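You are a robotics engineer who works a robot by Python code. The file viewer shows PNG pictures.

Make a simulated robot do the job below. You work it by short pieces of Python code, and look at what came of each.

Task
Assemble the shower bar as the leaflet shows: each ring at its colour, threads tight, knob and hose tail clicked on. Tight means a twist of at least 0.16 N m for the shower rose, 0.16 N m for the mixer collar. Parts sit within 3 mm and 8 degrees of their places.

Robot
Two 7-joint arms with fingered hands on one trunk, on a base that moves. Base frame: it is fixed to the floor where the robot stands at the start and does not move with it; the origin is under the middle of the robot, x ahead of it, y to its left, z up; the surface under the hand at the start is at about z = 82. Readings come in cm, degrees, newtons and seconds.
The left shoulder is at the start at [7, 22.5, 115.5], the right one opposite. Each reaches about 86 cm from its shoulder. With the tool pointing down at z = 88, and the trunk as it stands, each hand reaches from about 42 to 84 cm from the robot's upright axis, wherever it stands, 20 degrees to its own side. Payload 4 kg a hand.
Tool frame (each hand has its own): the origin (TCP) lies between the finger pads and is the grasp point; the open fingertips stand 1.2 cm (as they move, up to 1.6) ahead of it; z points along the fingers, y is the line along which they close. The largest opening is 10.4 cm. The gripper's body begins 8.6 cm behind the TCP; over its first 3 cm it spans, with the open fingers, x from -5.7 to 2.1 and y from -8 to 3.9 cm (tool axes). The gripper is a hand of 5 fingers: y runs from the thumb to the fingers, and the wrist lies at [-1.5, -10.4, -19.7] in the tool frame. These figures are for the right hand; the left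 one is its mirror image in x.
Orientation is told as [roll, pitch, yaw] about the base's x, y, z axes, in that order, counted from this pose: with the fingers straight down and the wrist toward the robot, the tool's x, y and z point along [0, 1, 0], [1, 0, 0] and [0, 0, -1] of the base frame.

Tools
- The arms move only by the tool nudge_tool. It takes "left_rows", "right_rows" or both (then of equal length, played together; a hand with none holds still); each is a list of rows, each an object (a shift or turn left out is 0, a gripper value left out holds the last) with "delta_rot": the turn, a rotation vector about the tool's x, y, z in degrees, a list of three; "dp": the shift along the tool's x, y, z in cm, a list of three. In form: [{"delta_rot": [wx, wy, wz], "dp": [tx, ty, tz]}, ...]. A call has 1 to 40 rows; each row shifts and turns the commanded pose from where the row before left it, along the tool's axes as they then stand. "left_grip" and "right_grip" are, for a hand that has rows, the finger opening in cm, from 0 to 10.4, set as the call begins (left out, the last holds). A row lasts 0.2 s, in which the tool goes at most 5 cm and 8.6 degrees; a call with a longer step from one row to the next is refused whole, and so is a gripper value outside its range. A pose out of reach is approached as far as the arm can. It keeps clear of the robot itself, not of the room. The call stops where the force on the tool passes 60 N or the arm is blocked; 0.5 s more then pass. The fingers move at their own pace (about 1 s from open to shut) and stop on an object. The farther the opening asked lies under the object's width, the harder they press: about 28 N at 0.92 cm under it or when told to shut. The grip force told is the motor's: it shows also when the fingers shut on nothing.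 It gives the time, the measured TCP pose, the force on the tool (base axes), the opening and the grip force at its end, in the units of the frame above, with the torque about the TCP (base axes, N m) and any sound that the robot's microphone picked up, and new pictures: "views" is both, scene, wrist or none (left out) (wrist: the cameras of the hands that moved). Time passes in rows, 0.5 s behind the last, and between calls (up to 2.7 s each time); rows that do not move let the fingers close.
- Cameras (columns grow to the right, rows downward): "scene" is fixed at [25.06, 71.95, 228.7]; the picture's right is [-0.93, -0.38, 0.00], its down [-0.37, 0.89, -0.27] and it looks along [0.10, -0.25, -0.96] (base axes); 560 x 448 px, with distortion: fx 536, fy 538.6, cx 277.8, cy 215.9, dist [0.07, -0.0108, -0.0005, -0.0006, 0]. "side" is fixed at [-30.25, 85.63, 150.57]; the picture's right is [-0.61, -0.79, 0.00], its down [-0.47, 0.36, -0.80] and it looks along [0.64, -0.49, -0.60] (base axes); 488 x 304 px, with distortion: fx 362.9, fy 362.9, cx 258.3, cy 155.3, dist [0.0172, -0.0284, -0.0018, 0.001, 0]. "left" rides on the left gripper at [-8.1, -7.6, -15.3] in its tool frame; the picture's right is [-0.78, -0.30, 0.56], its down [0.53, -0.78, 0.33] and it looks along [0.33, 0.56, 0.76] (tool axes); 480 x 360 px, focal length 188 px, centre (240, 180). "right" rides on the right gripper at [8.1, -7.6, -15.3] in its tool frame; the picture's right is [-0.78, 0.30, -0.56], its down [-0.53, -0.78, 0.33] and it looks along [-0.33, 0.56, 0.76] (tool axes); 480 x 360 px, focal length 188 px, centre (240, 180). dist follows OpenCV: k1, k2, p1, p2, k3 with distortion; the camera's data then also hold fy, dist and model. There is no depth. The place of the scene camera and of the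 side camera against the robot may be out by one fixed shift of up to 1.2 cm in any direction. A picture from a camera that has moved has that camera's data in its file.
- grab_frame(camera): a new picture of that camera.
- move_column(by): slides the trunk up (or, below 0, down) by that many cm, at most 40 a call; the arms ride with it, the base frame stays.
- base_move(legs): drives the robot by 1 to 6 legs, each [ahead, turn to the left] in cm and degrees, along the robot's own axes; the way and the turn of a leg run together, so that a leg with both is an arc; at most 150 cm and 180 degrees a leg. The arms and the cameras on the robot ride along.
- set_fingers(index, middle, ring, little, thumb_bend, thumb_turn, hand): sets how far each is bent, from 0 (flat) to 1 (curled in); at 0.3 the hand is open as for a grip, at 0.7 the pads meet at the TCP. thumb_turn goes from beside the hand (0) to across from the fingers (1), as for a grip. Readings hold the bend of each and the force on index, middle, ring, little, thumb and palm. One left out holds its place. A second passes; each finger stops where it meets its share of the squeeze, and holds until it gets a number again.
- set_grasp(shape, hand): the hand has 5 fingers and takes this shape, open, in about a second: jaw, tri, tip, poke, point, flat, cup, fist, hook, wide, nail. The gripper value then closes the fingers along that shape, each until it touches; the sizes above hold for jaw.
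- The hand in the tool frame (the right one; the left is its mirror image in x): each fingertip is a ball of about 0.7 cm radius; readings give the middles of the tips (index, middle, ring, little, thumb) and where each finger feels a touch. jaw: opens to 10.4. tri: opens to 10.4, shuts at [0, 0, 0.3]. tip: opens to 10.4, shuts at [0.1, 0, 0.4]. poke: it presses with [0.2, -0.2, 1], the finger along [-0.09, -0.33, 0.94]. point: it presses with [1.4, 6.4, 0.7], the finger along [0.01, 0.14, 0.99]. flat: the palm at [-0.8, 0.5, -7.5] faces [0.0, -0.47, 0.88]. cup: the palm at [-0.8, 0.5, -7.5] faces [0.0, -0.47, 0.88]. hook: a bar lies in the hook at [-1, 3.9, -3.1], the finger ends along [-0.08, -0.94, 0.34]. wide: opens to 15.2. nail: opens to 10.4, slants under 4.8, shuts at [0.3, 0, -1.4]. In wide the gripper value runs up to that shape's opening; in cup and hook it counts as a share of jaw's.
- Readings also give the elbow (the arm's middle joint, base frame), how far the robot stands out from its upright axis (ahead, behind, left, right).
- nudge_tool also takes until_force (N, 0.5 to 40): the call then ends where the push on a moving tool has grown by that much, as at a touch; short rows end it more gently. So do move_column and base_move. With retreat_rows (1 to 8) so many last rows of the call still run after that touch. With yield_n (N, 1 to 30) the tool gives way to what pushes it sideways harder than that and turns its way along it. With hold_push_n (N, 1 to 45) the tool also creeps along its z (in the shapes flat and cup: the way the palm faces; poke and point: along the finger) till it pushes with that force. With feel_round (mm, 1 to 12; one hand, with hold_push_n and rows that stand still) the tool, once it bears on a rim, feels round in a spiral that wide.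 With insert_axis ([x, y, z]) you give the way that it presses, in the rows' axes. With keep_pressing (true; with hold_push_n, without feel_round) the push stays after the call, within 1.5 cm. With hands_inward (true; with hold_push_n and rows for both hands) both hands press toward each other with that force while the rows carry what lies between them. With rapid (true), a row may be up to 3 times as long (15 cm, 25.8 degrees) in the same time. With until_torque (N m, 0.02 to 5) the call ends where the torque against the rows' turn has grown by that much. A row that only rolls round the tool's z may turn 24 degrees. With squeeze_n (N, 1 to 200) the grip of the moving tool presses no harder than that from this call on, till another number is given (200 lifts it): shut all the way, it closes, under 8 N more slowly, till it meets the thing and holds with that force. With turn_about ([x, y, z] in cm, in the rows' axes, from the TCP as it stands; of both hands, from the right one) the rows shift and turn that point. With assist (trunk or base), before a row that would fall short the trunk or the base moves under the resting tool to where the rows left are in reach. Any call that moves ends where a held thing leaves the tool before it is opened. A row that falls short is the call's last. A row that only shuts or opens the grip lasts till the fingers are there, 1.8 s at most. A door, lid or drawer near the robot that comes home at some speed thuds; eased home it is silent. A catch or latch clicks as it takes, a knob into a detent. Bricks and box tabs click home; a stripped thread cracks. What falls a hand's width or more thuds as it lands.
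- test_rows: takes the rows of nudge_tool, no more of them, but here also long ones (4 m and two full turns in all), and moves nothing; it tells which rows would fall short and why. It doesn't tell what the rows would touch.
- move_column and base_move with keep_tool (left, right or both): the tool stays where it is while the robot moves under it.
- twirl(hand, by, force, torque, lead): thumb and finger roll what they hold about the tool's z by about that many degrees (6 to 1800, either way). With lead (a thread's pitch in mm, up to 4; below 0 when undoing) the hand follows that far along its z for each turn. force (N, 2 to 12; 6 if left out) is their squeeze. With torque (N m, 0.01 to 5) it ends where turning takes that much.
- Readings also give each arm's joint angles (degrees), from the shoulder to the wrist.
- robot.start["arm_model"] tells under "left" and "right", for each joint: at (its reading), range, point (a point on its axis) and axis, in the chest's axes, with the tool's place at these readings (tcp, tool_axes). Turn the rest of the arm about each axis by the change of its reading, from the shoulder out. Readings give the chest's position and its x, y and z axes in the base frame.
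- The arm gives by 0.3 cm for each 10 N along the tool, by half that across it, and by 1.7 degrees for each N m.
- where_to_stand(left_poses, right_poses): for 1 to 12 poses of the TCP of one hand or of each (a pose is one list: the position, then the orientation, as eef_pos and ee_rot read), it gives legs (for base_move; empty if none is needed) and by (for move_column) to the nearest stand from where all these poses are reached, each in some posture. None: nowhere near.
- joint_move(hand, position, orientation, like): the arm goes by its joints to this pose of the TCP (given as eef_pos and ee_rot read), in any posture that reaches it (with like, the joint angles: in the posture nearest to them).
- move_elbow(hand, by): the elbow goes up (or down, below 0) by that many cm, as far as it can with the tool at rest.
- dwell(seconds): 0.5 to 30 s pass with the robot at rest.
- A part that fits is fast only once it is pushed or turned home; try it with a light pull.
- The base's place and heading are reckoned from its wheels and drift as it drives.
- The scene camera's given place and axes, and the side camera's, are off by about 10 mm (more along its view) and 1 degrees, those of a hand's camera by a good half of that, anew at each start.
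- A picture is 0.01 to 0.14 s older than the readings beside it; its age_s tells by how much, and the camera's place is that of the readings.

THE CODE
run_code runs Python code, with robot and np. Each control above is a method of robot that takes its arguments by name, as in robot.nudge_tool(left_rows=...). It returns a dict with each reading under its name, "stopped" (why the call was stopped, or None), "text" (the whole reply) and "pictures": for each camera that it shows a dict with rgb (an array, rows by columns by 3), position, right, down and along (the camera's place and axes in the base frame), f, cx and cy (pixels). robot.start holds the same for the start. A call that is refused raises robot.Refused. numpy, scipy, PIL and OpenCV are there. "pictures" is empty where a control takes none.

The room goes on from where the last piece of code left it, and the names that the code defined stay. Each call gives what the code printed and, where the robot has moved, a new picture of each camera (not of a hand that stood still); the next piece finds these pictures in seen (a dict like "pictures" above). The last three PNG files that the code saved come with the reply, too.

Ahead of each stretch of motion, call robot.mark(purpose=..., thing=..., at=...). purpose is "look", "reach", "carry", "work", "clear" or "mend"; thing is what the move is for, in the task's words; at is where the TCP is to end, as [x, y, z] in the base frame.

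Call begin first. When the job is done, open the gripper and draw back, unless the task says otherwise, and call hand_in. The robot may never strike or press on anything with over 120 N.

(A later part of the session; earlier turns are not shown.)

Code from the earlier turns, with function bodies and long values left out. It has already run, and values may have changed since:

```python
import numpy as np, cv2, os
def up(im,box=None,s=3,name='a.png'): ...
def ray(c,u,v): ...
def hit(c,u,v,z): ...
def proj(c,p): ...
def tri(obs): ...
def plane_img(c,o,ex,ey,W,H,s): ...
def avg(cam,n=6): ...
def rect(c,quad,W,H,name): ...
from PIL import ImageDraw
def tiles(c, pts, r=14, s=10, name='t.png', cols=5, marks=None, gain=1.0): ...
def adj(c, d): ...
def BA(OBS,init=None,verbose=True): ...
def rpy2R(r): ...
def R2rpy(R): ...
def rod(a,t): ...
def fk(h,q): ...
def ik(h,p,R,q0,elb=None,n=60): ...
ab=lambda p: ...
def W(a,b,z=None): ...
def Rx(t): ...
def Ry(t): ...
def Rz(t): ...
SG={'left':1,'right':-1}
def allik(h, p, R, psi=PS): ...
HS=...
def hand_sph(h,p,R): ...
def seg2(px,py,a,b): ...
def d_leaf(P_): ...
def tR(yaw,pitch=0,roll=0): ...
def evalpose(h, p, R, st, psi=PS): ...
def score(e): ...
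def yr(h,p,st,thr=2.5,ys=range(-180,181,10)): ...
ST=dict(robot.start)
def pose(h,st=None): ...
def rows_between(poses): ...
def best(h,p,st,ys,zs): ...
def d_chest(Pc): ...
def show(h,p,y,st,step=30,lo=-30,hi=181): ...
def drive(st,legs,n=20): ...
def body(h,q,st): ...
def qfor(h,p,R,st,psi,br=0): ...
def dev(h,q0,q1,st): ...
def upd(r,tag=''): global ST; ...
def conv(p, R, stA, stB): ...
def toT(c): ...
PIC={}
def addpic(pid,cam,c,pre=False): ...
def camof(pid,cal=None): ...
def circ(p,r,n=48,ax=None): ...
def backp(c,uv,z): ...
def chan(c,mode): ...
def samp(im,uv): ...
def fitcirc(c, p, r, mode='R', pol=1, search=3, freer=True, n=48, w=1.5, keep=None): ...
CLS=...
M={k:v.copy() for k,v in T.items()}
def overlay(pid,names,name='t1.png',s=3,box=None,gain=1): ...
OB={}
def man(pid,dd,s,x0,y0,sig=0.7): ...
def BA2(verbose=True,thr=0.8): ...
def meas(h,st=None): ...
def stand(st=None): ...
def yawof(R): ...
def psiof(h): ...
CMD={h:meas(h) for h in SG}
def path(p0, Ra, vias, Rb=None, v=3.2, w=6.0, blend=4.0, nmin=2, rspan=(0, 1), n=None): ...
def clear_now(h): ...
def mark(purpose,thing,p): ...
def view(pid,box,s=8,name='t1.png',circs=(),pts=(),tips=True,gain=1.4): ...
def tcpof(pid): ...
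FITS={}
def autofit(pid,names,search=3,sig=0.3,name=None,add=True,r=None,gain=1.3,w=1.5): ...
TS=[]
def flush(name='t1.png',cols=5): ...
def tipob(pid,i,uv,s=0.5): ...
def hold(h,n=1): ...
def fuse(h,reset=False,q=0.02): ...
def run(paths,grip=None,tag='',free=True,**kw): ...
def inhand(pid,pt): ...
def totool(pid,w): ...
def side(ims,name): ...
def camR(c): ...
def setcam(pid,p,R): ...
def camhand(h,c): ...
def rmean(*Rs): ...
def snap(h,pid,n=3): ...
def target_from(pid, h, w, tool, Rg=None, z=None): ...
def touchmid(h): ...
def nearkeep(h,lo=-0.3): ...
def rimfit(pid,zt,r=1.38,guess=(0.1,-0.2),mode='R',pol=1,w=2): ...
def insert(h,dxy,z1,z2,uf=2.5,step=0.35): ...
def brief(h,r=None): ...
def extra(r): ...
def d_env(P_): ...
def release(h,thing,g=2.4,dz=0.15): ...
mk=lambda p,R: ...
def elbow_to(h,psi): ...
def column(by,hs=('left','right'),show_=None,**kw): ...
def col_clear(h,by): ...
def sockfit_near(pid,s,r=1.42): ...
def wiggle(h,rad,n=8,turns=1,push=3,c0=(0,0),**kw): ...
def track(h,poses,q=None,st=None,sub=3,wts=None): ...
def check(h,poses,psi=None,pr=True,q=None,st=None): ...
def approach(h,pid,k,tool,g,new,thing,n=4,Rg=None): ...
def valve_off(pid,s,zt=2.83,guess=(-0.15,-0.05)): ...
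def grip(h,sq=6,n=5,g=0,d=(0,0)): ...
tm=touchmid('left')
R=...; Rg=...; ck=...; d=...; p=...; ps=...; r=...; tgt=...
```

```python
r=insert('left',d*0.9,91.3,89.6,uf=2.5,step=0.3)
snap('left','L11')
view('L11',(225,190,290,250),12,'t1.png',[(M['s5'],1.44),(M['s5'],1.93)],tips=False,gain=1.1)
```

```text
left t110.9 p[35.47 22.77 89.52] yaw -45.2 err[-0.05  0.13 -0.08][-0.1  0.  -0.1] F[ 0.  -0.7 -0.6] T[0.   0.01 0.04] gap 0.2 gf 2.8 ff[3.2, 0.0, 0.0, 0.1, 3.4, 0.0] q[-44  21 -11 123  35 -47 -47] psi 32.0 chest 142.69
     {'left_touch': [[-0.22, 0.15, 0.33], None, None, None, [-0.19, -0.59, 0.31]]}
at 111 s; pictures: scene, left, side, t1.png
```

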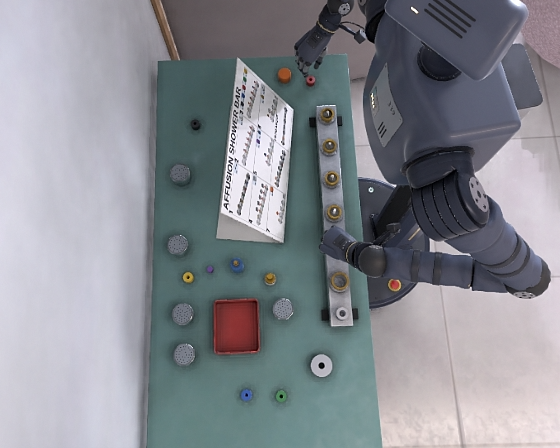

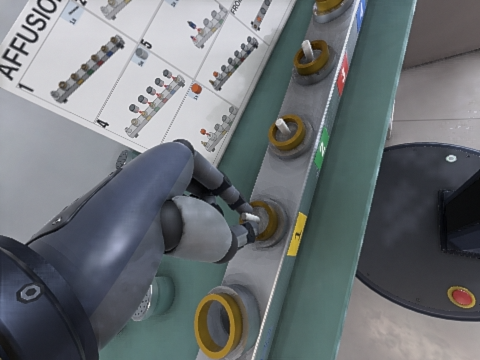

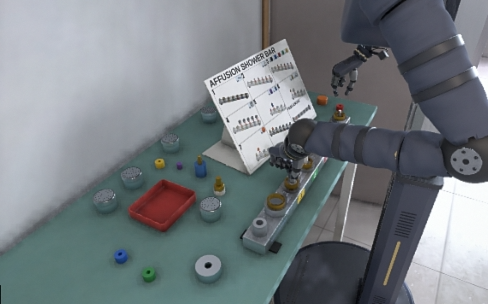

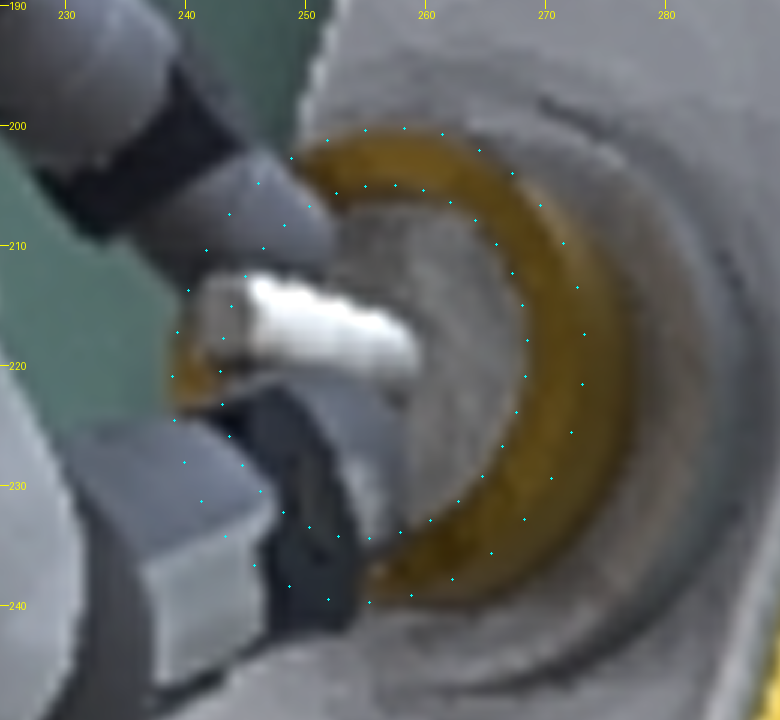

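```python
release('left','valve')
p,R=CMD['left'];Rg=tR(-5);tgt=np.r_[M['green'][:2],87.5]
ps=path(p,R,[np.r_[p[:2],94.5],np.r_[tgt[:2],93.5],tgt],Rg,v=3.8,rspan=(0.1,0.85));ck=check('left',ps)
if ck[0]>2 and ck[2]:
    mark('reach','green ring',np.r_[tgt[:2],83.7])
    r=run({'left':ps},grip=4.2);snap('left','L12');autofit('L12',['green','blue','collar'],search=2.5);flush('t2.png')
    g=FITS[('L12','green')]
    a=view('L12',(245,200,295,250),12,None,[(g['p'],g['r']),(g['p']-[0,0,1.55],g['r']),(g['p'],0.44)],tips=False,gain=1.1)
    g=FITS[('R25','red')]
    b=view('R25',(188,195,238,245),12,None,[(g['p'],g['r']),(g['p']-[0,0,1.55],g['r']),(g['p'],0.44)],tips=False,gain=1.1)
    side([a,b],'t1.png')
ims=[]
for pid,s in [('L11','s4'),('L11','s3'),('L7','s3'),('L7','s2'),('L7','s1'),('R25','s1'),('R25','s2'),('R24','s2'),('R18','s1')]:
    u,v=np.round(proj(camof(pid),M[s]+[0,0,0.5])).astype(int);t=view(pid,(u-21,v-21,u+21,v+21),7,None,[(M[s],1.44),(M[s]+[0,0,1.2],0.33)],tips=False,gain=1);ImageDraw.Draw(t).text((120,280),pid+s);TS.append(t)
flush('t3.png')
```

```text
left t112.6 p[35.47 22.64 89.83] yaw -45.2 err[-0.03 -0.04  0.11][-0.1  0.  -0.1] F[ 0.6 -0.7  0. ] T[ 0.   -0.01 -0.02] gap 2.22 gf 0.1 ff[0.0, 0.1, 0.0, 0.0, 0.0, 0.1] q[-44  21 -11 123  35 -47 -47] psi 32.0 chest 142.69
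check left 15 rows; hand 11.6 arm 29.6 self 9.7 end q [-10  36  13  75  65 -48 -48] margin [ 21  44 129  14  99  62 124] | every row is in reach
left t116.1 p[51.46 60.78 87.65] yaw -5.3 err[-0.02  0.06  0.15][ 0.2 -0.2 -0.3] F[-0.3 -0.6  0.1] T[-0.01  0.04 -0.01] gap 3.73 gf 0.1 ff[0.0, 0.0, 0.1, 0.0, 0.1, 0.0] q[-10  36  13  75  66 -47 -48] psi 55.0 chest 142.65
L12 green d [-0.06 -0.07] r 1.34 rms 0.17 n 37 uv [264.8 222.3]
L12 blue d [ 0.01 -0.07] r 1.345 rms 0.14 n 43 uv [238.4 163. ]
L12 collar d [-0.11 -0.11] r 2.817 rms 0.15 n 25 uv [430.8 307.4]
at 116 s; pictures: scene, left, side, t2.png, t1.png, t3.png
```

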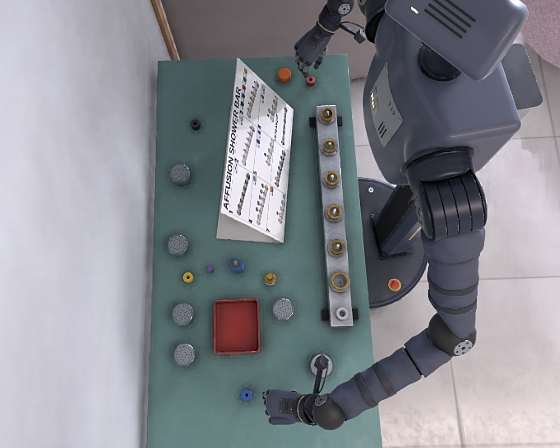

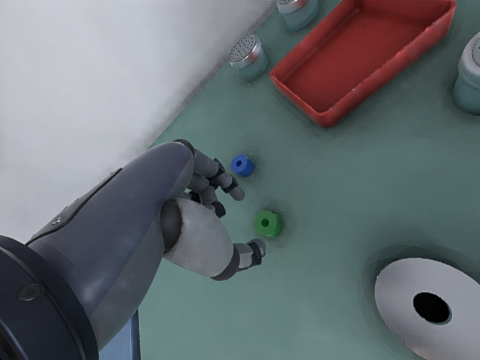

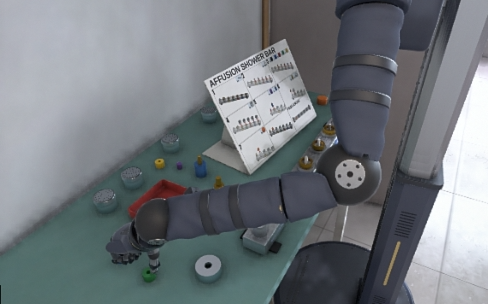

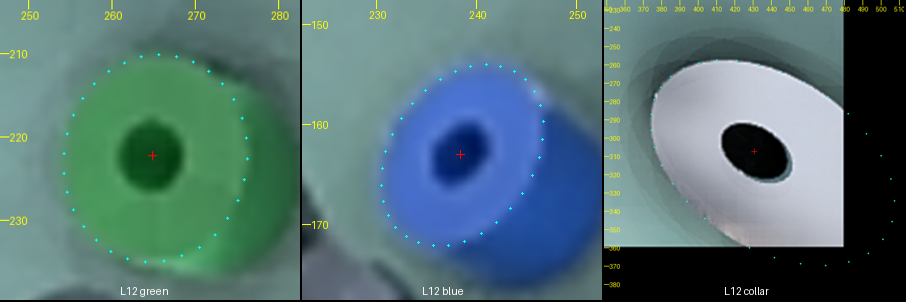

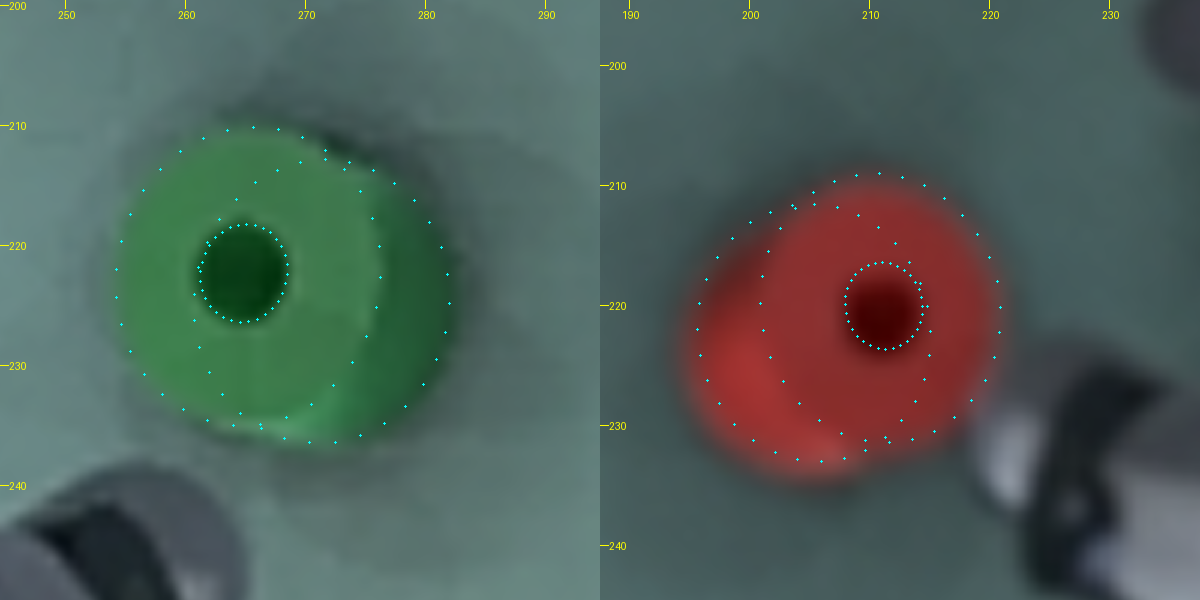

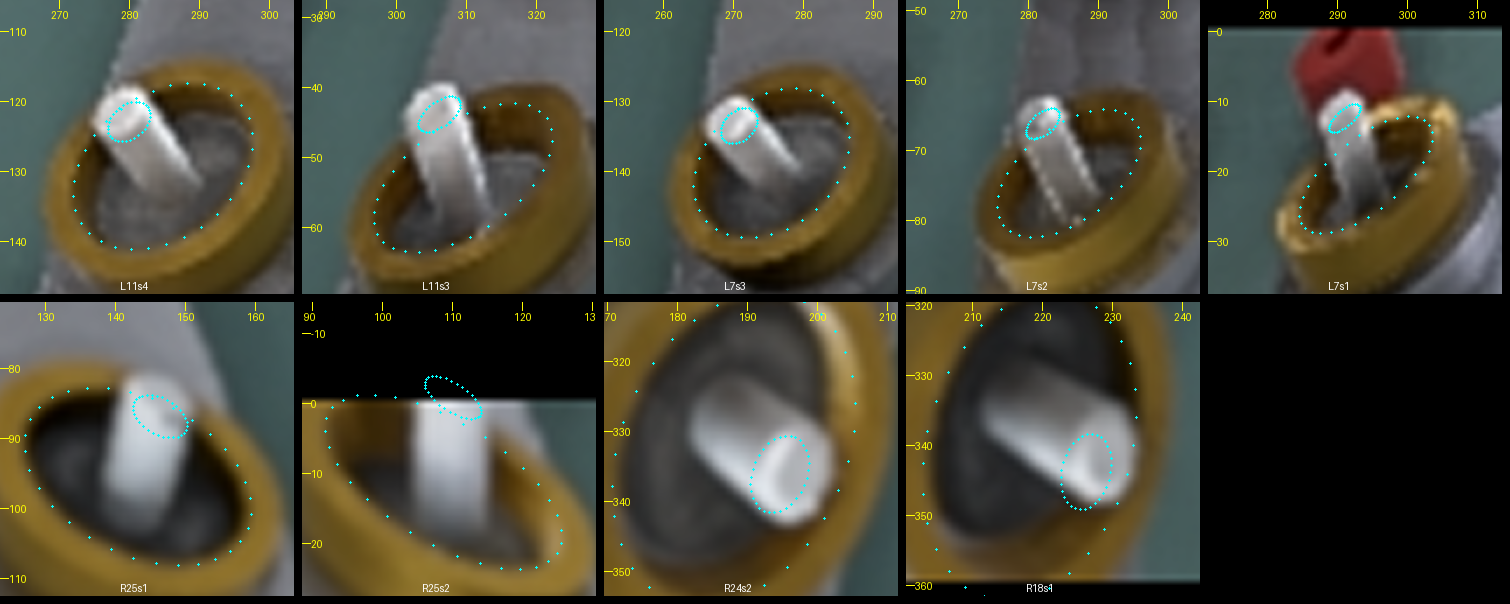

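```python
CLS['ring']=(1.35,'rgb',0)
OB[('L12','collar')]=(OB[('L12','collar')][0],1.0)
SD=BA2(verbose=False);print(M['red'].round(2),M['green'].round(2),SD['red'].round(2),M['d5'].round(2))
pv=backp(camof('R25'),OB[('R25','red')][0],M['red'][2])[0];tgt=target_from('R25','right',pv,[0.07,-0.1,0.08])
ps=path(*CMD['right'],[tgt],n=6);ck=check('right',ps)
g=np.r_[M['s3'][:2],91.4];ps2=path(tgt,CMD['right'][1],[np.r_[tgt[:2],93.5],g+[0,0,2.5],g],tR(85),rspan=(0.1,0.9));check('right',ps2,q=ck[3])
mark('reach','red ring',tgt)
r=run({'right':ps},grip=4.0);snap('right','R26');autofit('R26',['red'],search=2);flush('t1.png');e=totool('R26',FITS[('R26','red')]['p']);print(e.round(2),r['right_fingertips'])
```

```text
[ 39.82 -31.47  83.75] [51.45 60.69 83.75] [0.05 0.04 0.08] [32.1  50.52 83.36]
check right 6 rows; hand 5.9 arm 18.6 self 19.9 end q [  9  77 -99  96 -93 -32 148] margin [75 61 48 38 71 83 24] | every row is in reach
check right 16 rows; hand 5.9 arm 16.5 self 8.8 end q [  34   45 -111  125   -3  -41   36] margin [75 55 35 13 69 73 24] | not tested
right t117.6 p[ 39.89 -31.45  83.69] yaw 40.2 err[-0.08 -0.08 -0.14][-0.1 -0.1  0.1] F[-0.5 -0.6 -0.2] T[0.02 0.01 0.01] gap 4.11 gf 0.1 ff[0.0, 0.0, 0.0, 0.0, 0.0, 0.0] q[  12   77 -104   96  -93  -33  149] psi -178.0 chest 142.7
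R26 red d [-0.04  0.1 ] r 1.35 rms 0.16 n 36 uv [233.5 211.6]
[ 0.12 -0.09 -0.01] [[0.05, 2.7, 0.39], [-0.92, -0.45, -4.72], [-2.57, -0.72, -5.47], [-3.61, -0.81, -6.2], [-0.03, -2.79, 0.27]]
at 118 s; pictures: scene, right, side, t1.png
```

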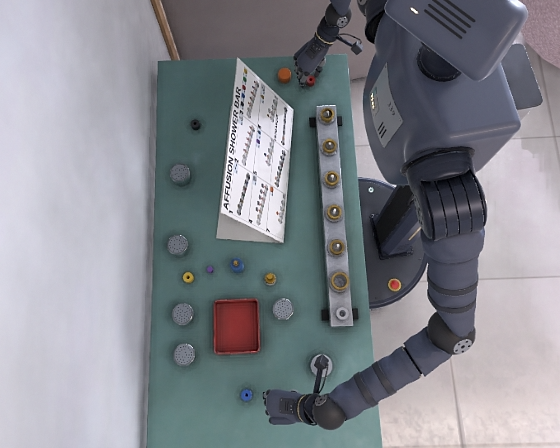

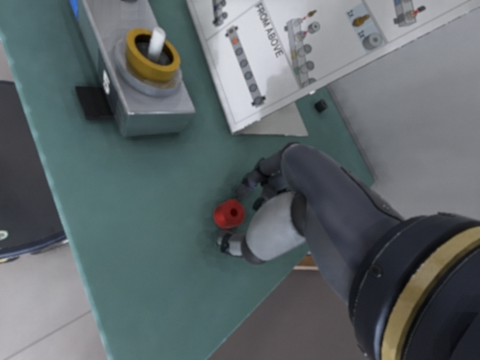

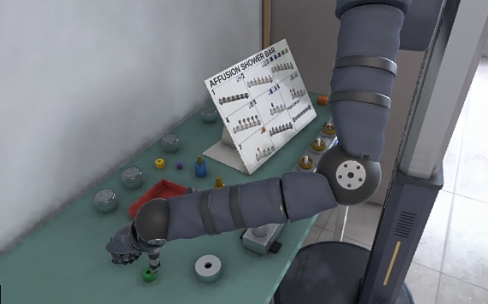

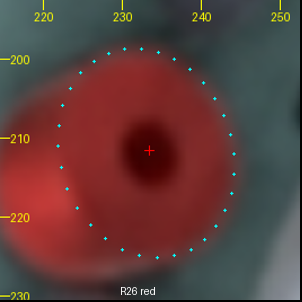

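```python
def grip(h,sq=6,n=6,g=0,d=(0,0,0)):
    ST.pop(h+'_touch',None);p,R=CMD[h];q=p+R@np.r_[d,0,0][:3]
    return run({h:[(p,R)]+[(q,R)]*n},grip=g,squeeze_n=sq)
r=grip('right',d=(0.05,0,0.1));tm=touchmid('right');print(tm,r['right_fingertips'])
if tm is not None and ST['right_finger_gap']>1.8:
    p,R=CMD['right'];Rg=tR(85);tgt=np.r_[M['s3'][:2],91.45]-Rg@np.array([tm[0],tm[1],0])
    ps=path(p,R,[np.r_[p[:2],93.5],tgt+[0,0,2.3],tgt],Rg,v=3.2,rspan=(0.12,0.9),blend=3);ck=check('right',ps)
    if ck[0]>2 and ck[2]:
        mark('carry','red ring',tgt-[0,0,2])
        r=run({'right':ps});snap('right','R27');print(r['right_fingertips'])
        autofit('R27',['s4','s5'],search=2.5);sockfit_near('R27','s2');flush('t2.png')
        view('R27',(195,185,260,245),12,'t1.png',[(M['s3'],1.42),(M['s3'],1.93)],tips=False,gain=1.1)
```

```text
right t119.3 p[ 39.97 -31.49  83.63] yaw 40.2 err[ 0.07 -0.12 -0.04][-0.  -0.1  0. ] F[-0.  -0.5  0.6] T[-0.    0.01 -0.01] gap 2.35 gf 5.3 ff[5.1, 0.0, 0.0, 0.1, 5.0, 0.1] q[  12   77 -104   95  -93  -33  149] psi -178.0 chest 142.7
     {'right_touch': [[0.14, 1.31, 0.4], None, None, None, [-0.11, -1.19, 0.26]]}
[0.015 0.06  0.33 ] [[0.08, 1.83, 0.43], [-0.79, -0.45, -5.11], [-2.43, -0.64, -6.04], [-3.58, -0.69, -6.51], [0.03, -1.84, 0.19]]
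check right 16 rows; hand 6.0 arm 16.0 self 8.9 end q [  37   45 -115  125   -5  -41   40] margin [78 54 31 13 68 73 23] | every row is in reach
right t122.9 p[35.69  2.57 91.62] yaw 84.8 err[0.22 0.05 0.17][ 0.2 -0.1 -0.2] F[0.6 0.6 0.2] T[ 0.02  0.05 -0.01] gap 2.35 gf 6.2 ff[5.0, 0.0, 0.1, 0.0, 4.9, 0.0] q[  37   45 -115  125   -6  -40   41] psi 73.0 chest 142.68
     {'right_touch': [[0.1, 1.32, 0.41], None, None, None, [0.01, -1.23, 0.29]]}
[[0.08, 1.83, 0.43], [-0.79, -0.23, -5.83], [-2.51, -0.46, -6.51], [-3.74, -0.69, -7.14], [0.03, -1.84, 0.19]]
R27 s4 d [0.04 0.09] r 1.369 rms 0.13 n 43 uv [236.6 151.5]
R27 s5 d [0.04 0.13] r 1.34 rms 0.14 n 39 uv [249.6 108. ]
R27 s2 [0.06 0.06 0.  ] 21
at 123 s; pictures: scene, right, side, t2.png, t1.png
```

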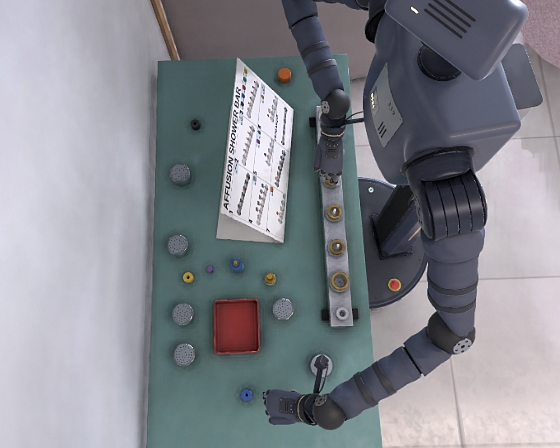

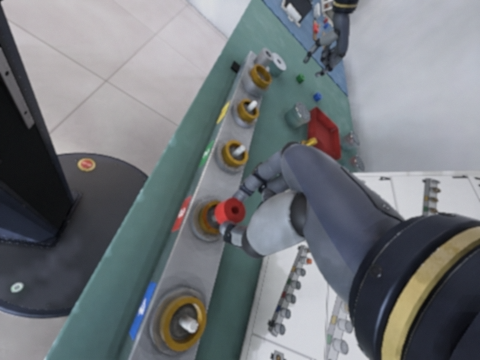

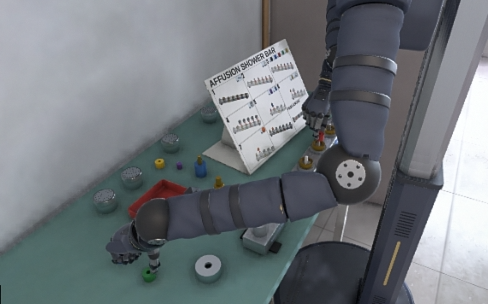

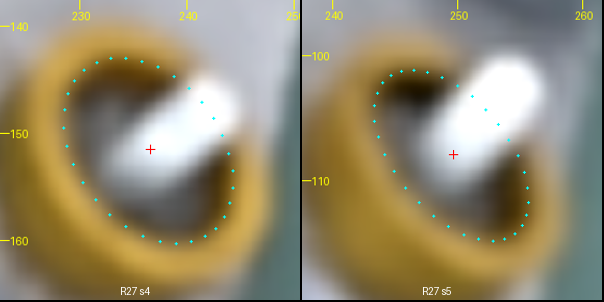

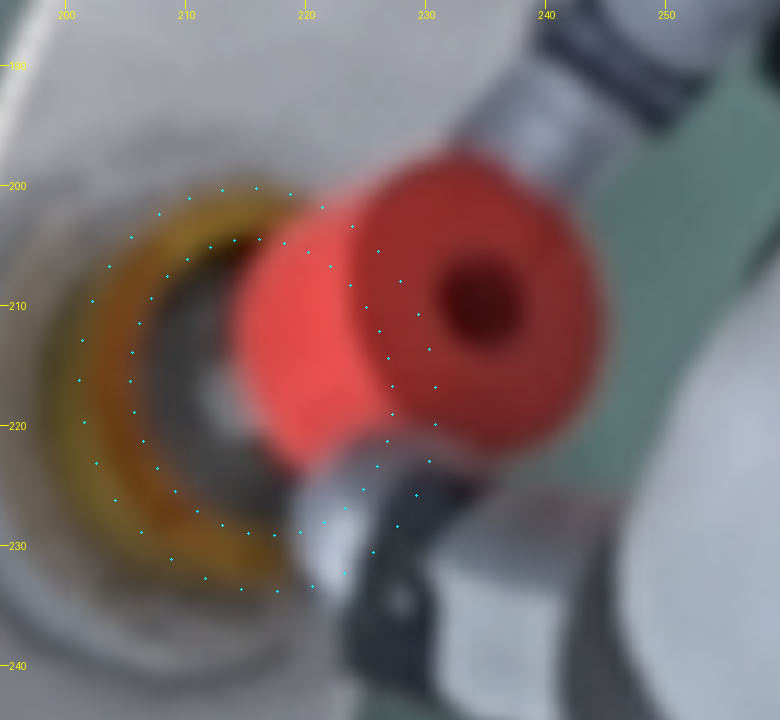

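```python
def ringfit(pid,ztop,guess,mode='rgb',pol=0,H=1.7):
    h=PIC[pid]['cam'];c=camof(pid);s=-SG[h]
    ft=fitcirc(c,inhand(pid,[guess[0],guess[1],ztop]),1.35,mode,pol,search=2,freer=False,w=1.2)
    t=totool(pid,ft['p'])
    fb=fitcirc(c,inhand(pid,[t[0],t[1],ztop+H]),1.35,mode,pol,search=0,freer=False,w=2,keep=lambda uv,nr:(s*nr[:,0]<-0.25)&(nr[:,1]<0.75))
    b=totool(pid,fb['p']) if fb else t*np.nan
    u,v=np.round(ft['uv']).astype(int)
    TS.append(view(pid,(u-20-6*s,v-18,u+20-6*s,v+22),7,None,[(ft['p'],1.35)]+([(fb['p'],1.35)] if fb else []),[ft['uv']],tips=False,gain=1.2))
    print(pid,'top',t.round(2),ft['n'],'bottom',b.round(2),fb['n'] if fb else 0);return t,b
SD=BA2(verbose=False)
ringfit('R26',-0.02,(0.12,-0.09));t,b=ringfit('R27',-0.12,(0.05,0.05));flush()
print('socket',totool('R27',M['s3']).round(2),tcpof('R27')[0].round(2),CMD['right'][0].round(2))
```

```text
R26 top [ 0.13 -0.09 -0.02] 36 bottom [ 0.1  -0.25  1.68] 15
R27 top [ 0.16 -0.01 -0.12] 27 bottom [ 0.19 -0.    1.58] 15
socket [0.19 0.07 3.42] [35.64  2.48 91.58] [35.62  2.56 91.57]
at 123 s; pictures: t1.png
```

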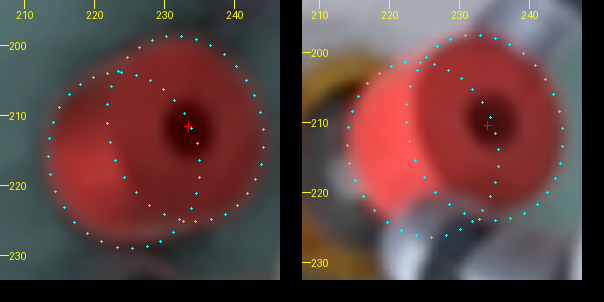

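```python
r=insert('right',(0.02,-0.02),91.3,89.4,uf=3,step=0.3)
snap('right','R28')
view('R28',(195,185,260,245),12,'t1.png',[(M['s3'],1.42),(M['s3'],1.93)],tips=False,gain=1.1)
```

```text
right t125.1 p[35.62  2.44 89.45] yaw 84.7 err[ 0.02 -0.1   0.05][ 0.  -0.1 -0.1] F[ 0.2 -0.2 -0.2] T[0.   0.01 0.02] gap 2.35 gf 6.0 ff[5.0, 0.1, 0.0, 0.1, 4.9, 0.0] q[  35   44 -114  120   -8  -38   42] psi 73.0 chest 142.68
     {'right_touch': [[0.09, 1.33, 0.35], None, None, None, [0.02, -1.27, 0.25]]}
at 125 s; pictures: scene, right, side, t1.png
```

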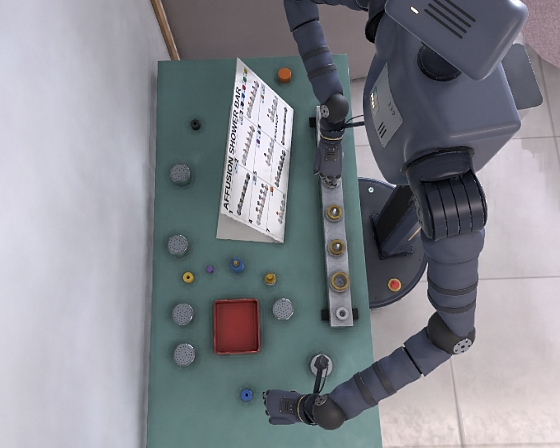

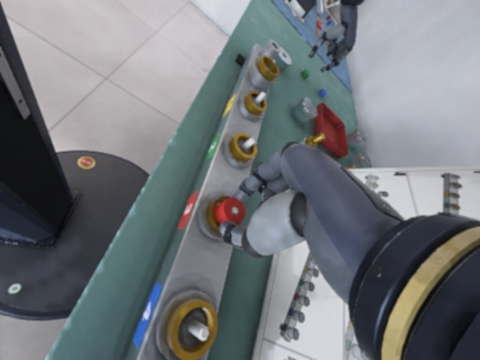

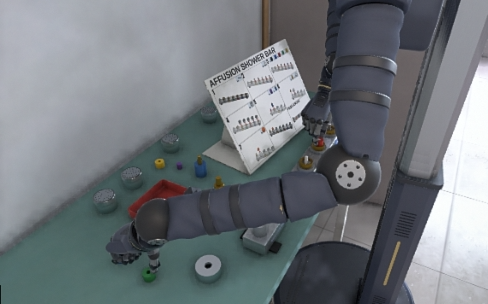

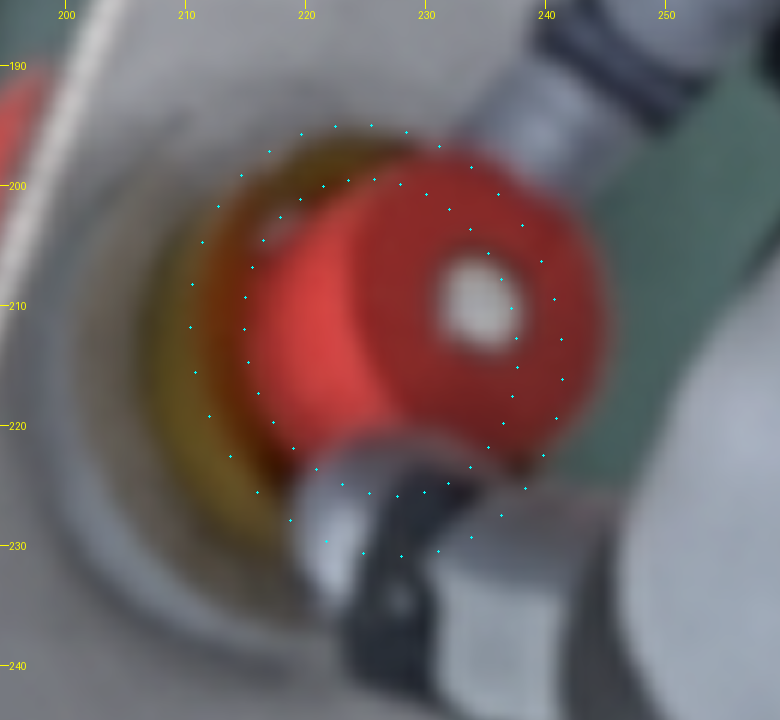

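```python
def psi_q(h,q):
    p,R,pts,_=fk(h,q);ps=np.arange(-180,180,1.);k=allik(h,p,R,np.radians(ps));return ps[np.linalg.norm(k['el']-pts[3],axis=1).argmin()]
def colq(h,q,by):
    st=stand();out=[]
    for t in np.linspace(0,1,6):
        Pw,r_,Pc,p=body(h,q,st[:3]+(st[3]+by*t,));out.append(d_env(Pw)-r_)
    out=np.array(out);return out[:,:len(HS)].min().round(1),out[:,len(HS):].min().round(1)
p,R=CMD['right']
for yw in (90,100):
  for zz in (92,95):
    Rg=tR(yw);tgt=np.r_[M['black'][:2],zz]
    for nm,v in [('over',[np.r_[p[:2],95],[46,-4,108],[55,-10,114.5],[73,-17,114.5],tgt+[0,0,10],tgt]),('round',[np.r_[p[:2],95],[40,-20,97],[47,-35,99],[70,-36,98],tgt+[0,-3,1],tgt])]:
        ps=path(p,R,v,Rg,v=3.8,blend=6,rspan=(0.05,0.8));print(yw,zz,nm,end=' ');ck=check('right',ps,q=ST['right_joint angles']);print('    psi',psi_q('right',ck[3]),'col',colq('right',ck[3],83.7-zz))
```

```text
90 92 over check right 22 rows; hand 4.0 arm 6.3 self 4.1 end q [  66   45 -111   55  148  -48 -105] margin [62 67 15  1 16 64 67] | not tested
    psi 118.0 col (np.float64(3.6), np.float64(5.4))
90 92 round check right 25 rows; hand 4.0 arm 6.3 self 8.4 end q [  84   26 -173   55   41   50   40] margin [ 43  49 -62  10 123  55 130] | not tested
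    psi 174.0 col (np.float64(3.6), np.float64(6.3))
90 95 over check right 22 rows; hand 4.7 arm 6.3 self 4.2 end q [  70   48 -113   61  146  -47 -101] margin [63 67 15  1 18 63 71] | not tested
    psi 118.0 col (np.float64(3.6), np.float64(5.7))
90 95 round check right 24 rows; hand 4.7 arm 6.3 self 8.4 end q [  90   26 -174   61   41   49   41] margin [ 43  49 -61  10 123  55 130] | not tested
    psi 173.0 col (np.float64(3.6), np.float64(6.3))
100 92 over check right 22 rows; hand 4.4 arm 4.5 self 4.5 end q [  67   40 -115   48  152  -56 -115] margin [57 63  8  2 12 58 57] | not tested
    psi 122.0 col (np.float64(4.4), np.float64(4.5))
100 92 round check right 25 rows; hand 4.4 arm 4.5 self 8.4 end q [  81   24 -172   48   34   57   40] margin [ 45  47 -60  10 130  50 130] | not tested
    psi 174.0 col (np.float64(4.4), np.float64(4.5))
100 95 over check right 22 rows; hand 4.4 arm 4.5 self 4.6 end q [  72   44 -117   55  150  -55 -111] margin [57 67  7  2 14 57 61] | not tested
    psi 121.0 col (np.float64(4.4), np.float64(4.5))
100 95 round check right 24 rows; hand 4.4 arm 4.5 self 8.5 end q [  88   25 -173   55   34   55   40] margin [ 45  48 -59  10 130  50 130] | not tested
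    psi 173.0 col (np.float64(4.4), np.float64(4.5))
at 125 s; pictures: none, as the robot has not moved
```

```python
release('right','red ring',g=4.0)
p,R=CMD['right'];Rg=tR(92);tgt=np.r_[M['black'][:2],93]-Rg@np.array([0.07,-0.05,0])
ps=path(p,R,[np.r_[p[:2],94],[48,-1,106],[57,-7,114.5],[73,-16,114.5],tgt+[0,0,12],tgt],Rg,v=3.8,blend=6,rspan=(0.05,0.7));ck=check('right',ps)
if ck[0]>2.5 and ck[1]>3 and ck[2]:
    mark('reach','black ring',np.r_[tgt[:2],83.7])
    r=run({'right':ps});snap('right','R29');autofit('R29',['black'],search=2);print(clear_now('right'),col_clear('right',-9.3))
    e=approach('left','L12','green',[-0.07,-0.05,-0.1],4.0,'L13','green ring',n=5)
```

```text
right t126.8 p[35.44  2.45 89.56] yaw 84.7 err[-0.17 -0.04 -0.01][ 0.  -0.1 -0.1] F[ 0.4 -0.3  0.1] T[-0.01 -0.   -0.02] gap 3.99 gf 0.1 ff[0.0, 0.0, 0.0, 0.0, 0.0, 0.0] q[  35   44 -114  121   -8  -38   42] psi 72.0 chest 142.68
check right 22 rows; hand 4.5 arm 5.9 self 4.4 end q [  68   45 -114   56  150  -49 -106] margin [59 67 10  6 14 63 66] | every row is in reach
right t131.6 p[ 75.52 -17.54  92.81] yaw 92.1 err[ 0.08 -0.   -0.19][-0.   0.1  0.1] F[-0.1  0.  -1.1] T[-0.03 -0.01  0.  ] gap 3.99 gf 0.1 ff[0.0, 0.0, 0.0, 0.0, 0.1, 0.1] q[  63   46 -104   55  141  -51 -103] psi 112.0 chest 142.69
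R29 black d [-0.03  0.02] r 1.351 rms 0.18 n 40 uv [197.4 224.6]
(np.float64(4.6), np.float64(5.8)) (np.float64(4.1), np.float64(5.1))
left t133.0 p[51.5  60.72 83.66] yaw -5.3 err[-0.    0.04  0.01][ 0.  -0.1 -0.1] F[-0.1 -1.1  1.2] T[-0.05 -0.06  0.  ] gap 3.76 gf 0.0 ff[0.0, 0.0, 0.1, 0.1, 0.1, 0.0] q[ -6  33  12  66  68 -44 -56] psi 51.0 chest 142.69
L13 green d [ 0.01 -0.08] r 1.341 rms 0.16 n 33 uv [244.2 216.4]
in tool [-0.04 -0.04 -0.13] [[-0.03, 2.68, 0.53], [0.84, -0.33, -4.74], [2.51, -0.65, -5.53], [3.72, -0.83, -6.22], [0.03, -2.81, 0.29]]
at 133 s; pictures: scene, right, left, side, t1.png
```

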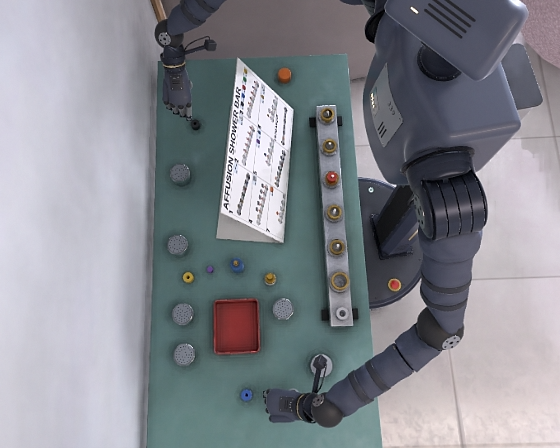

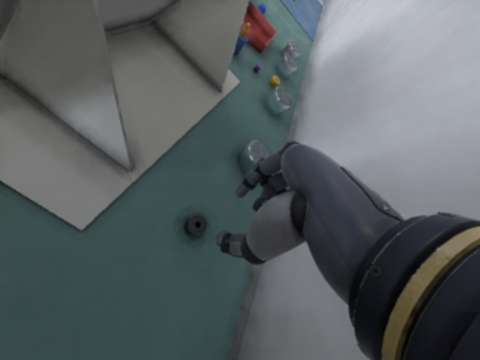

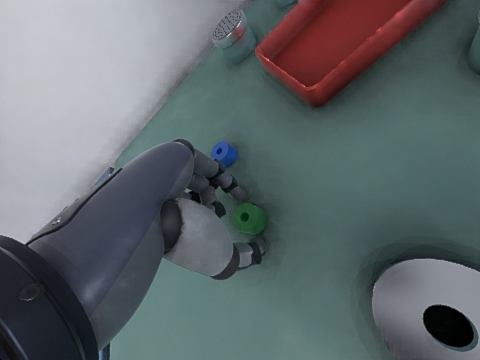

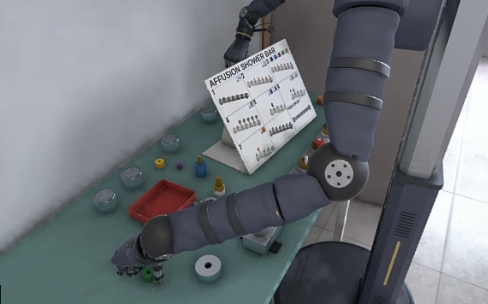

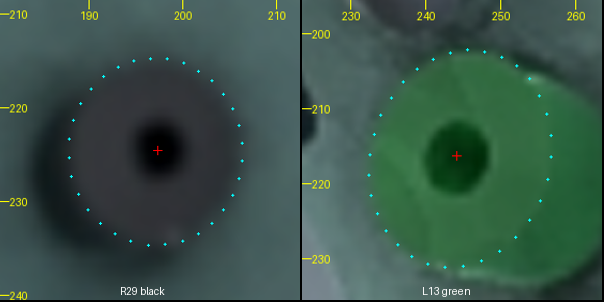

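```python
def ring_off(pid,s,ztop,guess,ch,H=1.7):
    h=PIC[pid]['cam'];c=camof(pid);sg=-SG[h]
    ft=fitcirc(c,inhand(pid,[guess[0],guess[1],ztop]),0.45,ch,-1,search=3,freer=True,w=1.2,n=32);t=totool(pid,ft['p'])
    fb=fitcirc(c,inhand(pid,[t[0],t[1],ztop+H]),1.35,'rgb',0,search=0,freer=False,w=1.8,keep=lambda uv,nr:(sg*nr[:,0]<-0.25)&(nr[:,1]<0.75))
    b=totool(pid,fb['p']) if fb else t*np.nan
    u,v=np.round(ft['uv']).astype(int)
    TS.append(view(pid,(u-24-9*sg,v-20,u+24-9*sg,v+28),6,None,[(ft['p'],ft['r']),(ft['p'],1.35)]+([(fb['p'],1.35)] if fb else [])+([(M[s],1.44)] if s else []),[ft['uv']],tips=False,gain=1.2))
    so=totool(pid,M[s]) if s else t*0
    print(pid,'hole',t.round(2),round(ft['r'],2),'bottom',b.round(2),fb['n'] if fb else 0,'socket',so.round(2),'tcp',tcpof(pid)[0].round(2),'cmd',CMD[h][0].round(2));return t,b,so
def carry_ring(h,thing,s,yaw,vias,pid,nb,rspan=(0.12,0.9),d=(0,0,0),v=3.3):
    r=grip(h,d=d);tm=touchmid(h);print(tm,r[h+'_fingertips'])
    if tm is None or ST[h+'_finger_gap']<1.8: return None
    p,R=CMD[h];Rg=tR(yaw);tgt=np.r_[M[s][:2],91.45]-Rg@np.array([tm[0],tm[1]*0.5,0])
    ps=path(p,R,[np.r_[p[:2],93.5]]+vias+[tgt+[0,0,2.3],tgt],Rg,v=v,rspan=rspan,blend=3.5);ck=check(h,ps)
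    if ck[0]>2 and ck[2]:
        mark('carry',thing,tgt-[0,0,2]);r=run({h:ps});snap(h,pid);autofit(pid,nb,search=2.5);return tm
CLS['sock']=(1.42,'R',-1)
tm=carry_ring('left','green ring','s4',-55,[],'L14',['s5','d4'][:1])
SD=BA2(verbose=False)
ring_off('L13',None,-0.12,(0,0),'G');t,b,so=ring_off('L14','s4',-0.12,tm[:2],'G');flush()
```

```text
left t135.1 p[51.51 60.72 83.67] yaw -5.2 err[0.01 0.02 0.02][ 0.  -0.   0.1] F[ 0.6 -0.3 -1.1] T[-0.01  0.    0.01] gap 1.95 gf 6.1 ff[6.3, 0.0, 0.0, 0.1, 6.3, 0.0] q[ -6  33  12  66  68 -44 -56] psi 51.0 chest 142.69
     {'left_touch': [[0.01, 1.07, 0.5], None, None, None, [-0.06, -1.46, 0.34]]}
[-0.025 -0.195  0.42 ] [[-0.01, 1.6, 0.39], [0.91, -0.15, -5.79], [2.53, -0.61, -6.47], [3.56, -0.54, -6.99], [-0.01, -2.17, 0.3]]
check left 21 rows; hand 10.7 arm 27.1 self 7.5 end q [-39  14 -26 124  19 -55 -44] margin [ 27  37 121  15  96  56 116] | every row is in reach
left t139.7 p[35.61 12.5  91.63] yaw -54.8 err[ 0.22 -0.03  0.18][-0.3  0.4  0.2] F[ 0.6  0.1 -0.3] T[0.04 0.01 0.01] gap 1.95 gf 6.0 ff[6.2, 0.1, 0.0, 0.0, 6.3, 0.0] q[-38  14 -26 124  19 -56 -44] psi -17.0 chest 142.68
     {'left_touch': [[-0.02, 1.1, 0.4], None, None, None, [-0.06, -1.51, 0.3]]}
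L14 s5 d [0.03 0.11] r 1.443 rms 0.15 n 45 uv [244.8 333.9]
L13 hole [-0.02 -0.05 -0.12] 0.46 bottom [-0.05 -0.09  1.58] 12 socket [-0. -0. -0.] tcp [51.5  60.69 83.63] cmd [35.57 12.51 91.6 ]
L14 hole [-0.   -0.18 -0.12] 0.45 bottom [-0.08 -0.21  1.58] 15 socket [-0.06 -0.26  3.36] tcp [35.54 12.45 91.51] cmd [35.57 12.51 91.6 ]
at 140 s; pictures: scene, left, side, t1.png
```

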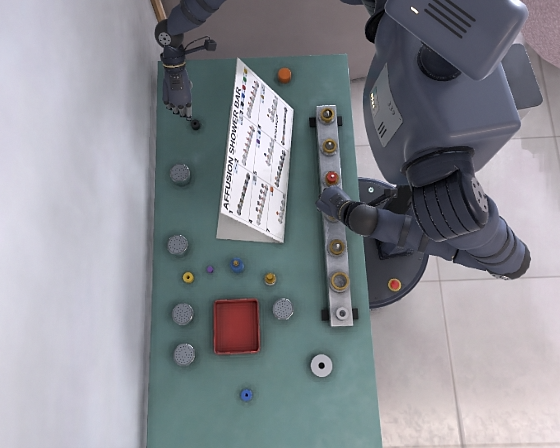

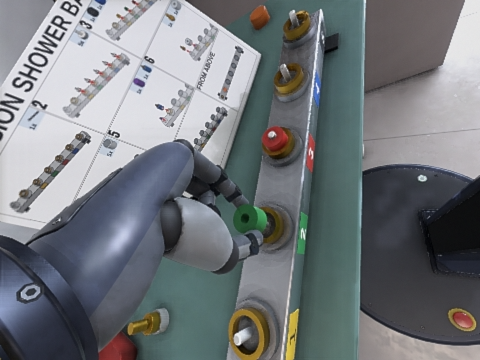

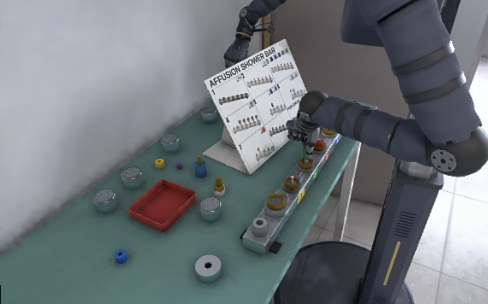

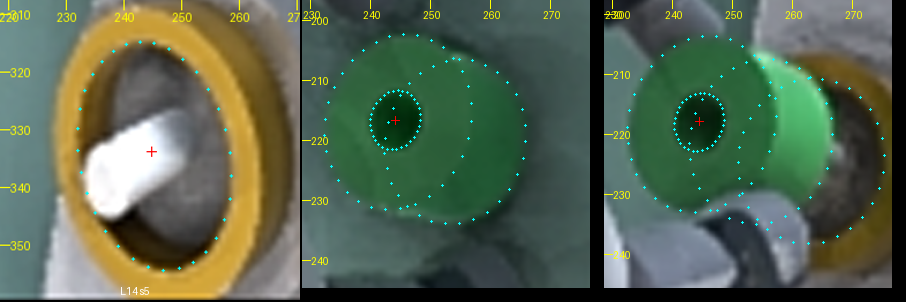

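```python
def ring_in(h,pid,t,b,so):
    bb=0.6*(b[:2]+[0.03*SG[h],0.04])+0.4*t[:2] if np.isfinite(b).all() and np.abs(b-t)[:2].max()<0.25 else t[:2]
    dz=tcpof(pid)[0][2]-CMD[h][0][2];d=so[:2]-bb;print('shift',d.round(2))
    r=insert(h,d,91.25-dz,89.42-dz,uf=3,step=0.3);return r
def goto_part(h,k,thing,tool,yaw,vias,g,pid,v=3.8,rspan=(0.1,0.8),zup=94,zin=91,fit=True,nb=()):
    p,R=CMD[h];Rg=tR(yaw);tgt=M[k]-Rg@np.array(tool,float)
    ps=path(p,R,[np.r_[p[:2],zup]]+vias+[np.r_[tgt[:2],zin],tgt],Rg,v=v,rspan=rspan);ck=check(h,ps)
    if not(ck[0]>2 and ck[1]>2.5 and ck[2]): return None
    mark('reach',thing,tgt);run({h:ps},grip=g);snap(h,pid)
    if fit:
        autofit(pid,[k]+list(nb),search=2.5);flush('t1.png');e=totool(pid,FITS[(pid,k)]['p']);print('in tool',e.round(2));return e
r=ring_in('left','L14',t,b,so)
if not r['stopped']:
    snap('left','L15');view('L15',(220,185,285,245),12,'t2.png',[(M['s4'],1.44)],tips=False,gain=1.1)
    release('left','green ring',g=4.0)
    e=goto_part('left','blue','blue ring',[-0.04,-0.12,-0.12],-5,[],4.2,'L16')
```

```text
shift [-0.03 -0.09]
left t141.8 p[35.61 12.55 89.6 ] yaw -54.8 err[ 0.12 -0.02  0.09][-0.1  0.1  0. ] F[ 0.   0.  -0.4] T[ 0.02  0.01 -0.02] gap 1.95 gf 5.5 ff[6.2, 0.0, 0.0, 0.0, 6.2, 0.0] q[-37  14 -26 120  20 -52 -44] psi -17.0 chest 142.68
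     {'left_touch': [[0.0, 1.12, 0.36], None, None, None, [-0.14, -1.53, 0.35]]}
left t143.5 p[35.4  12.46 89.47] yaw -54.8 err[-0.15 -0.1  -0.23][-0.  0.  0.] F[ 0.3  0.7 -0.6] T[-0.    0.01 -0.02] gap 3.79 gf 0.0 ff[0.1, 0.0, 0.0, 0.0, 0.0, 0.0] q[-37  14 -26 120  20 -52 -44] psi -17.0 chest 142.68
check left 19 rows; hand 8.8 arm 26.0 self 7.5 end q [ 12  29   8  51  59 -45 -56] margin [ 28  37 121  15 105  55 116] | every row is in reach
left t147.8 p[60.62 60.19 83.88] yaw -5.1 err[-0.05  0.02  0.25][ 0.1 -0.1 -0.1] F[-0.5 -1.  -0.3] T[ 0.01 -0.    0.  ] gap 3.99 gf 0.0 ff[0.0, 0.1, 0.0, 0.0, 0.0, 0.1] q[ 12  29   8  53  60 -46 -55] psi 37.0 chest 142.66
L16 blue d [-0.07  0.02] r 1.35 rms 0.18 n 39 uv [246.  217.9]
in tool [-0.05 -0.15  0.1 ]
at 148 s; pictures: scene, left, side, t2.png, t1.png
```

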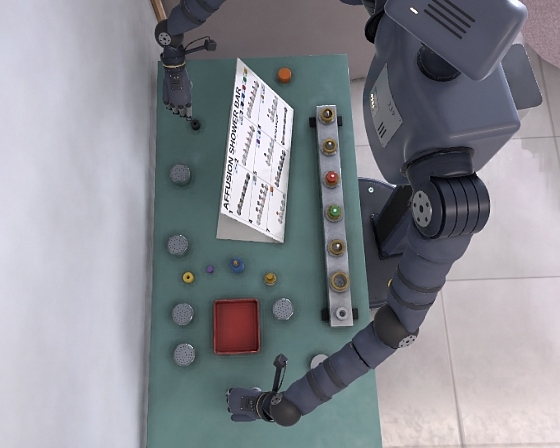

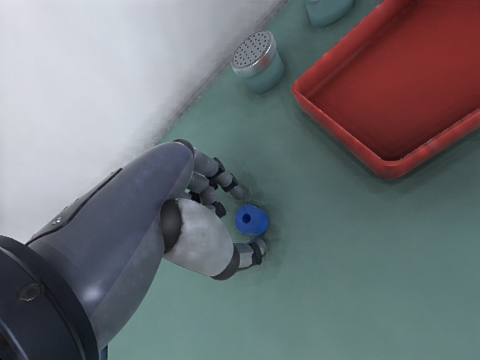

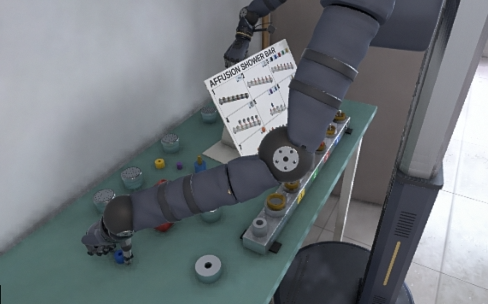

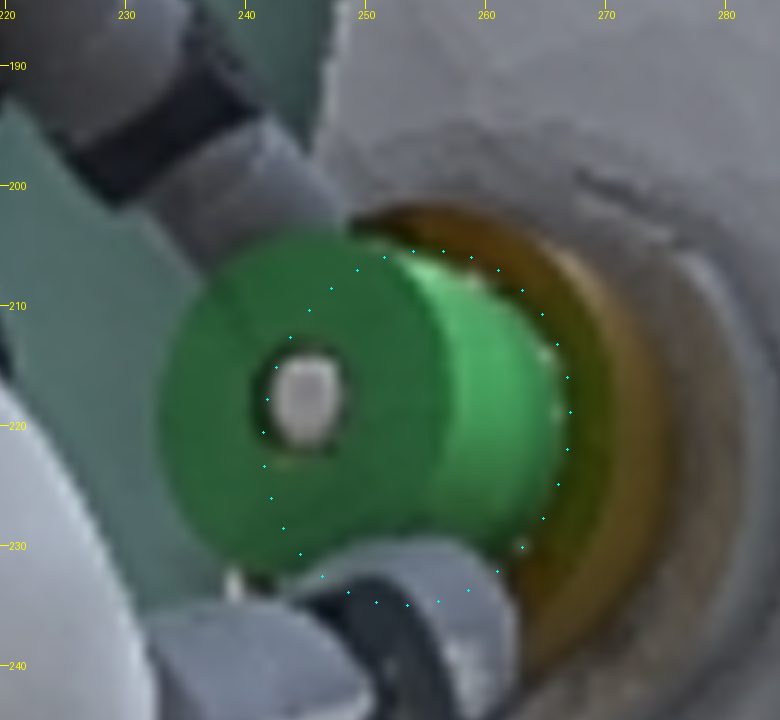

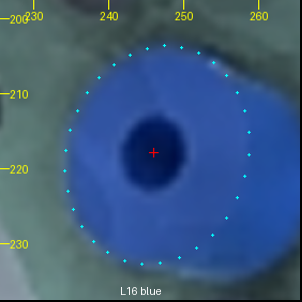

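```python
tm=carry_ring('left','blue ring','s2',-70,[[43,32,94.5]],'L17',['s1'],d=(0,0,0.18),v=3.8)
if tm is not None:
    SD=BA2(verbose=False);t,b,so=ring_off('L17','s2',-0.1,tm[:2],'B');flush()
```

```text
left t149.4 p[60.69 60.14 83.64] yaw -5.1 err[ 0.06 -0.05 -0.02][ 0. -0. -0.] F[-0.2  0.6  1. ] T[-0.02 -0.02  0.02] gap 2.1 gf 5.9 ff[5.4, 0.1, 0.0, 0.0, 5.3, 0.0] q[ 12  29   7  52  60 -45 -56] psi 37.0 chest 142.65
     {'left_touch': [[-0.18, 1.21, 0.41], None, None, None, [0.16, -1.42, 0.34]]}
[-0.01  -0.105  0.375] [[-0.01, 1.71, 0.37], [0.85, -0.32, -5.3], [2.49, -0.7, -6.04], [3.68, -0.85, -6.76], [0.02, -1.99, 0.34]]
check left 24 rows; hand 8.8 arm 22.9 self 1.0 end q [-27  -6 -49 104  -1 -60 -41] margin [ 32  16  98  16 104  48 116] | every row is in reach
left t154.7 p[35.5  -7.56 91.32] yaw -70.1 err[-0.14 -0.08 -0.13][-0.2 -0.4 -0.1] F[ 0.1 -0.3 -0.6] T[-0.    0.04 -0.04] gap 2.09 gf 6.1 ff[5.3, 0.0, 0.0, 0.0, 5.2, 0.0] q[-17   2 -60 104   1 -60 -25] psi -21.0 chest 142.71
     {'left_touch': [[-0.12, 1.26, 0.37], None, None, None, [0.07, -1.34, 0.27]]}
L17 s1 d [ 0.01 -0.01] r 1.374 rms 0.33 n 31 uv [254.1 144.9]
L17 hole [-0.03 -0.   -0.1 ] 0.45 bottom [-0.07 -0.07  1.6 ] 16 socket [ 0.15 -0.09  3.17] tcp [35.48 -7.55 91.32] cmd [35.52 -7.55 91.33]
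at 155 s; pictures: scene, left, side, t1.png
```

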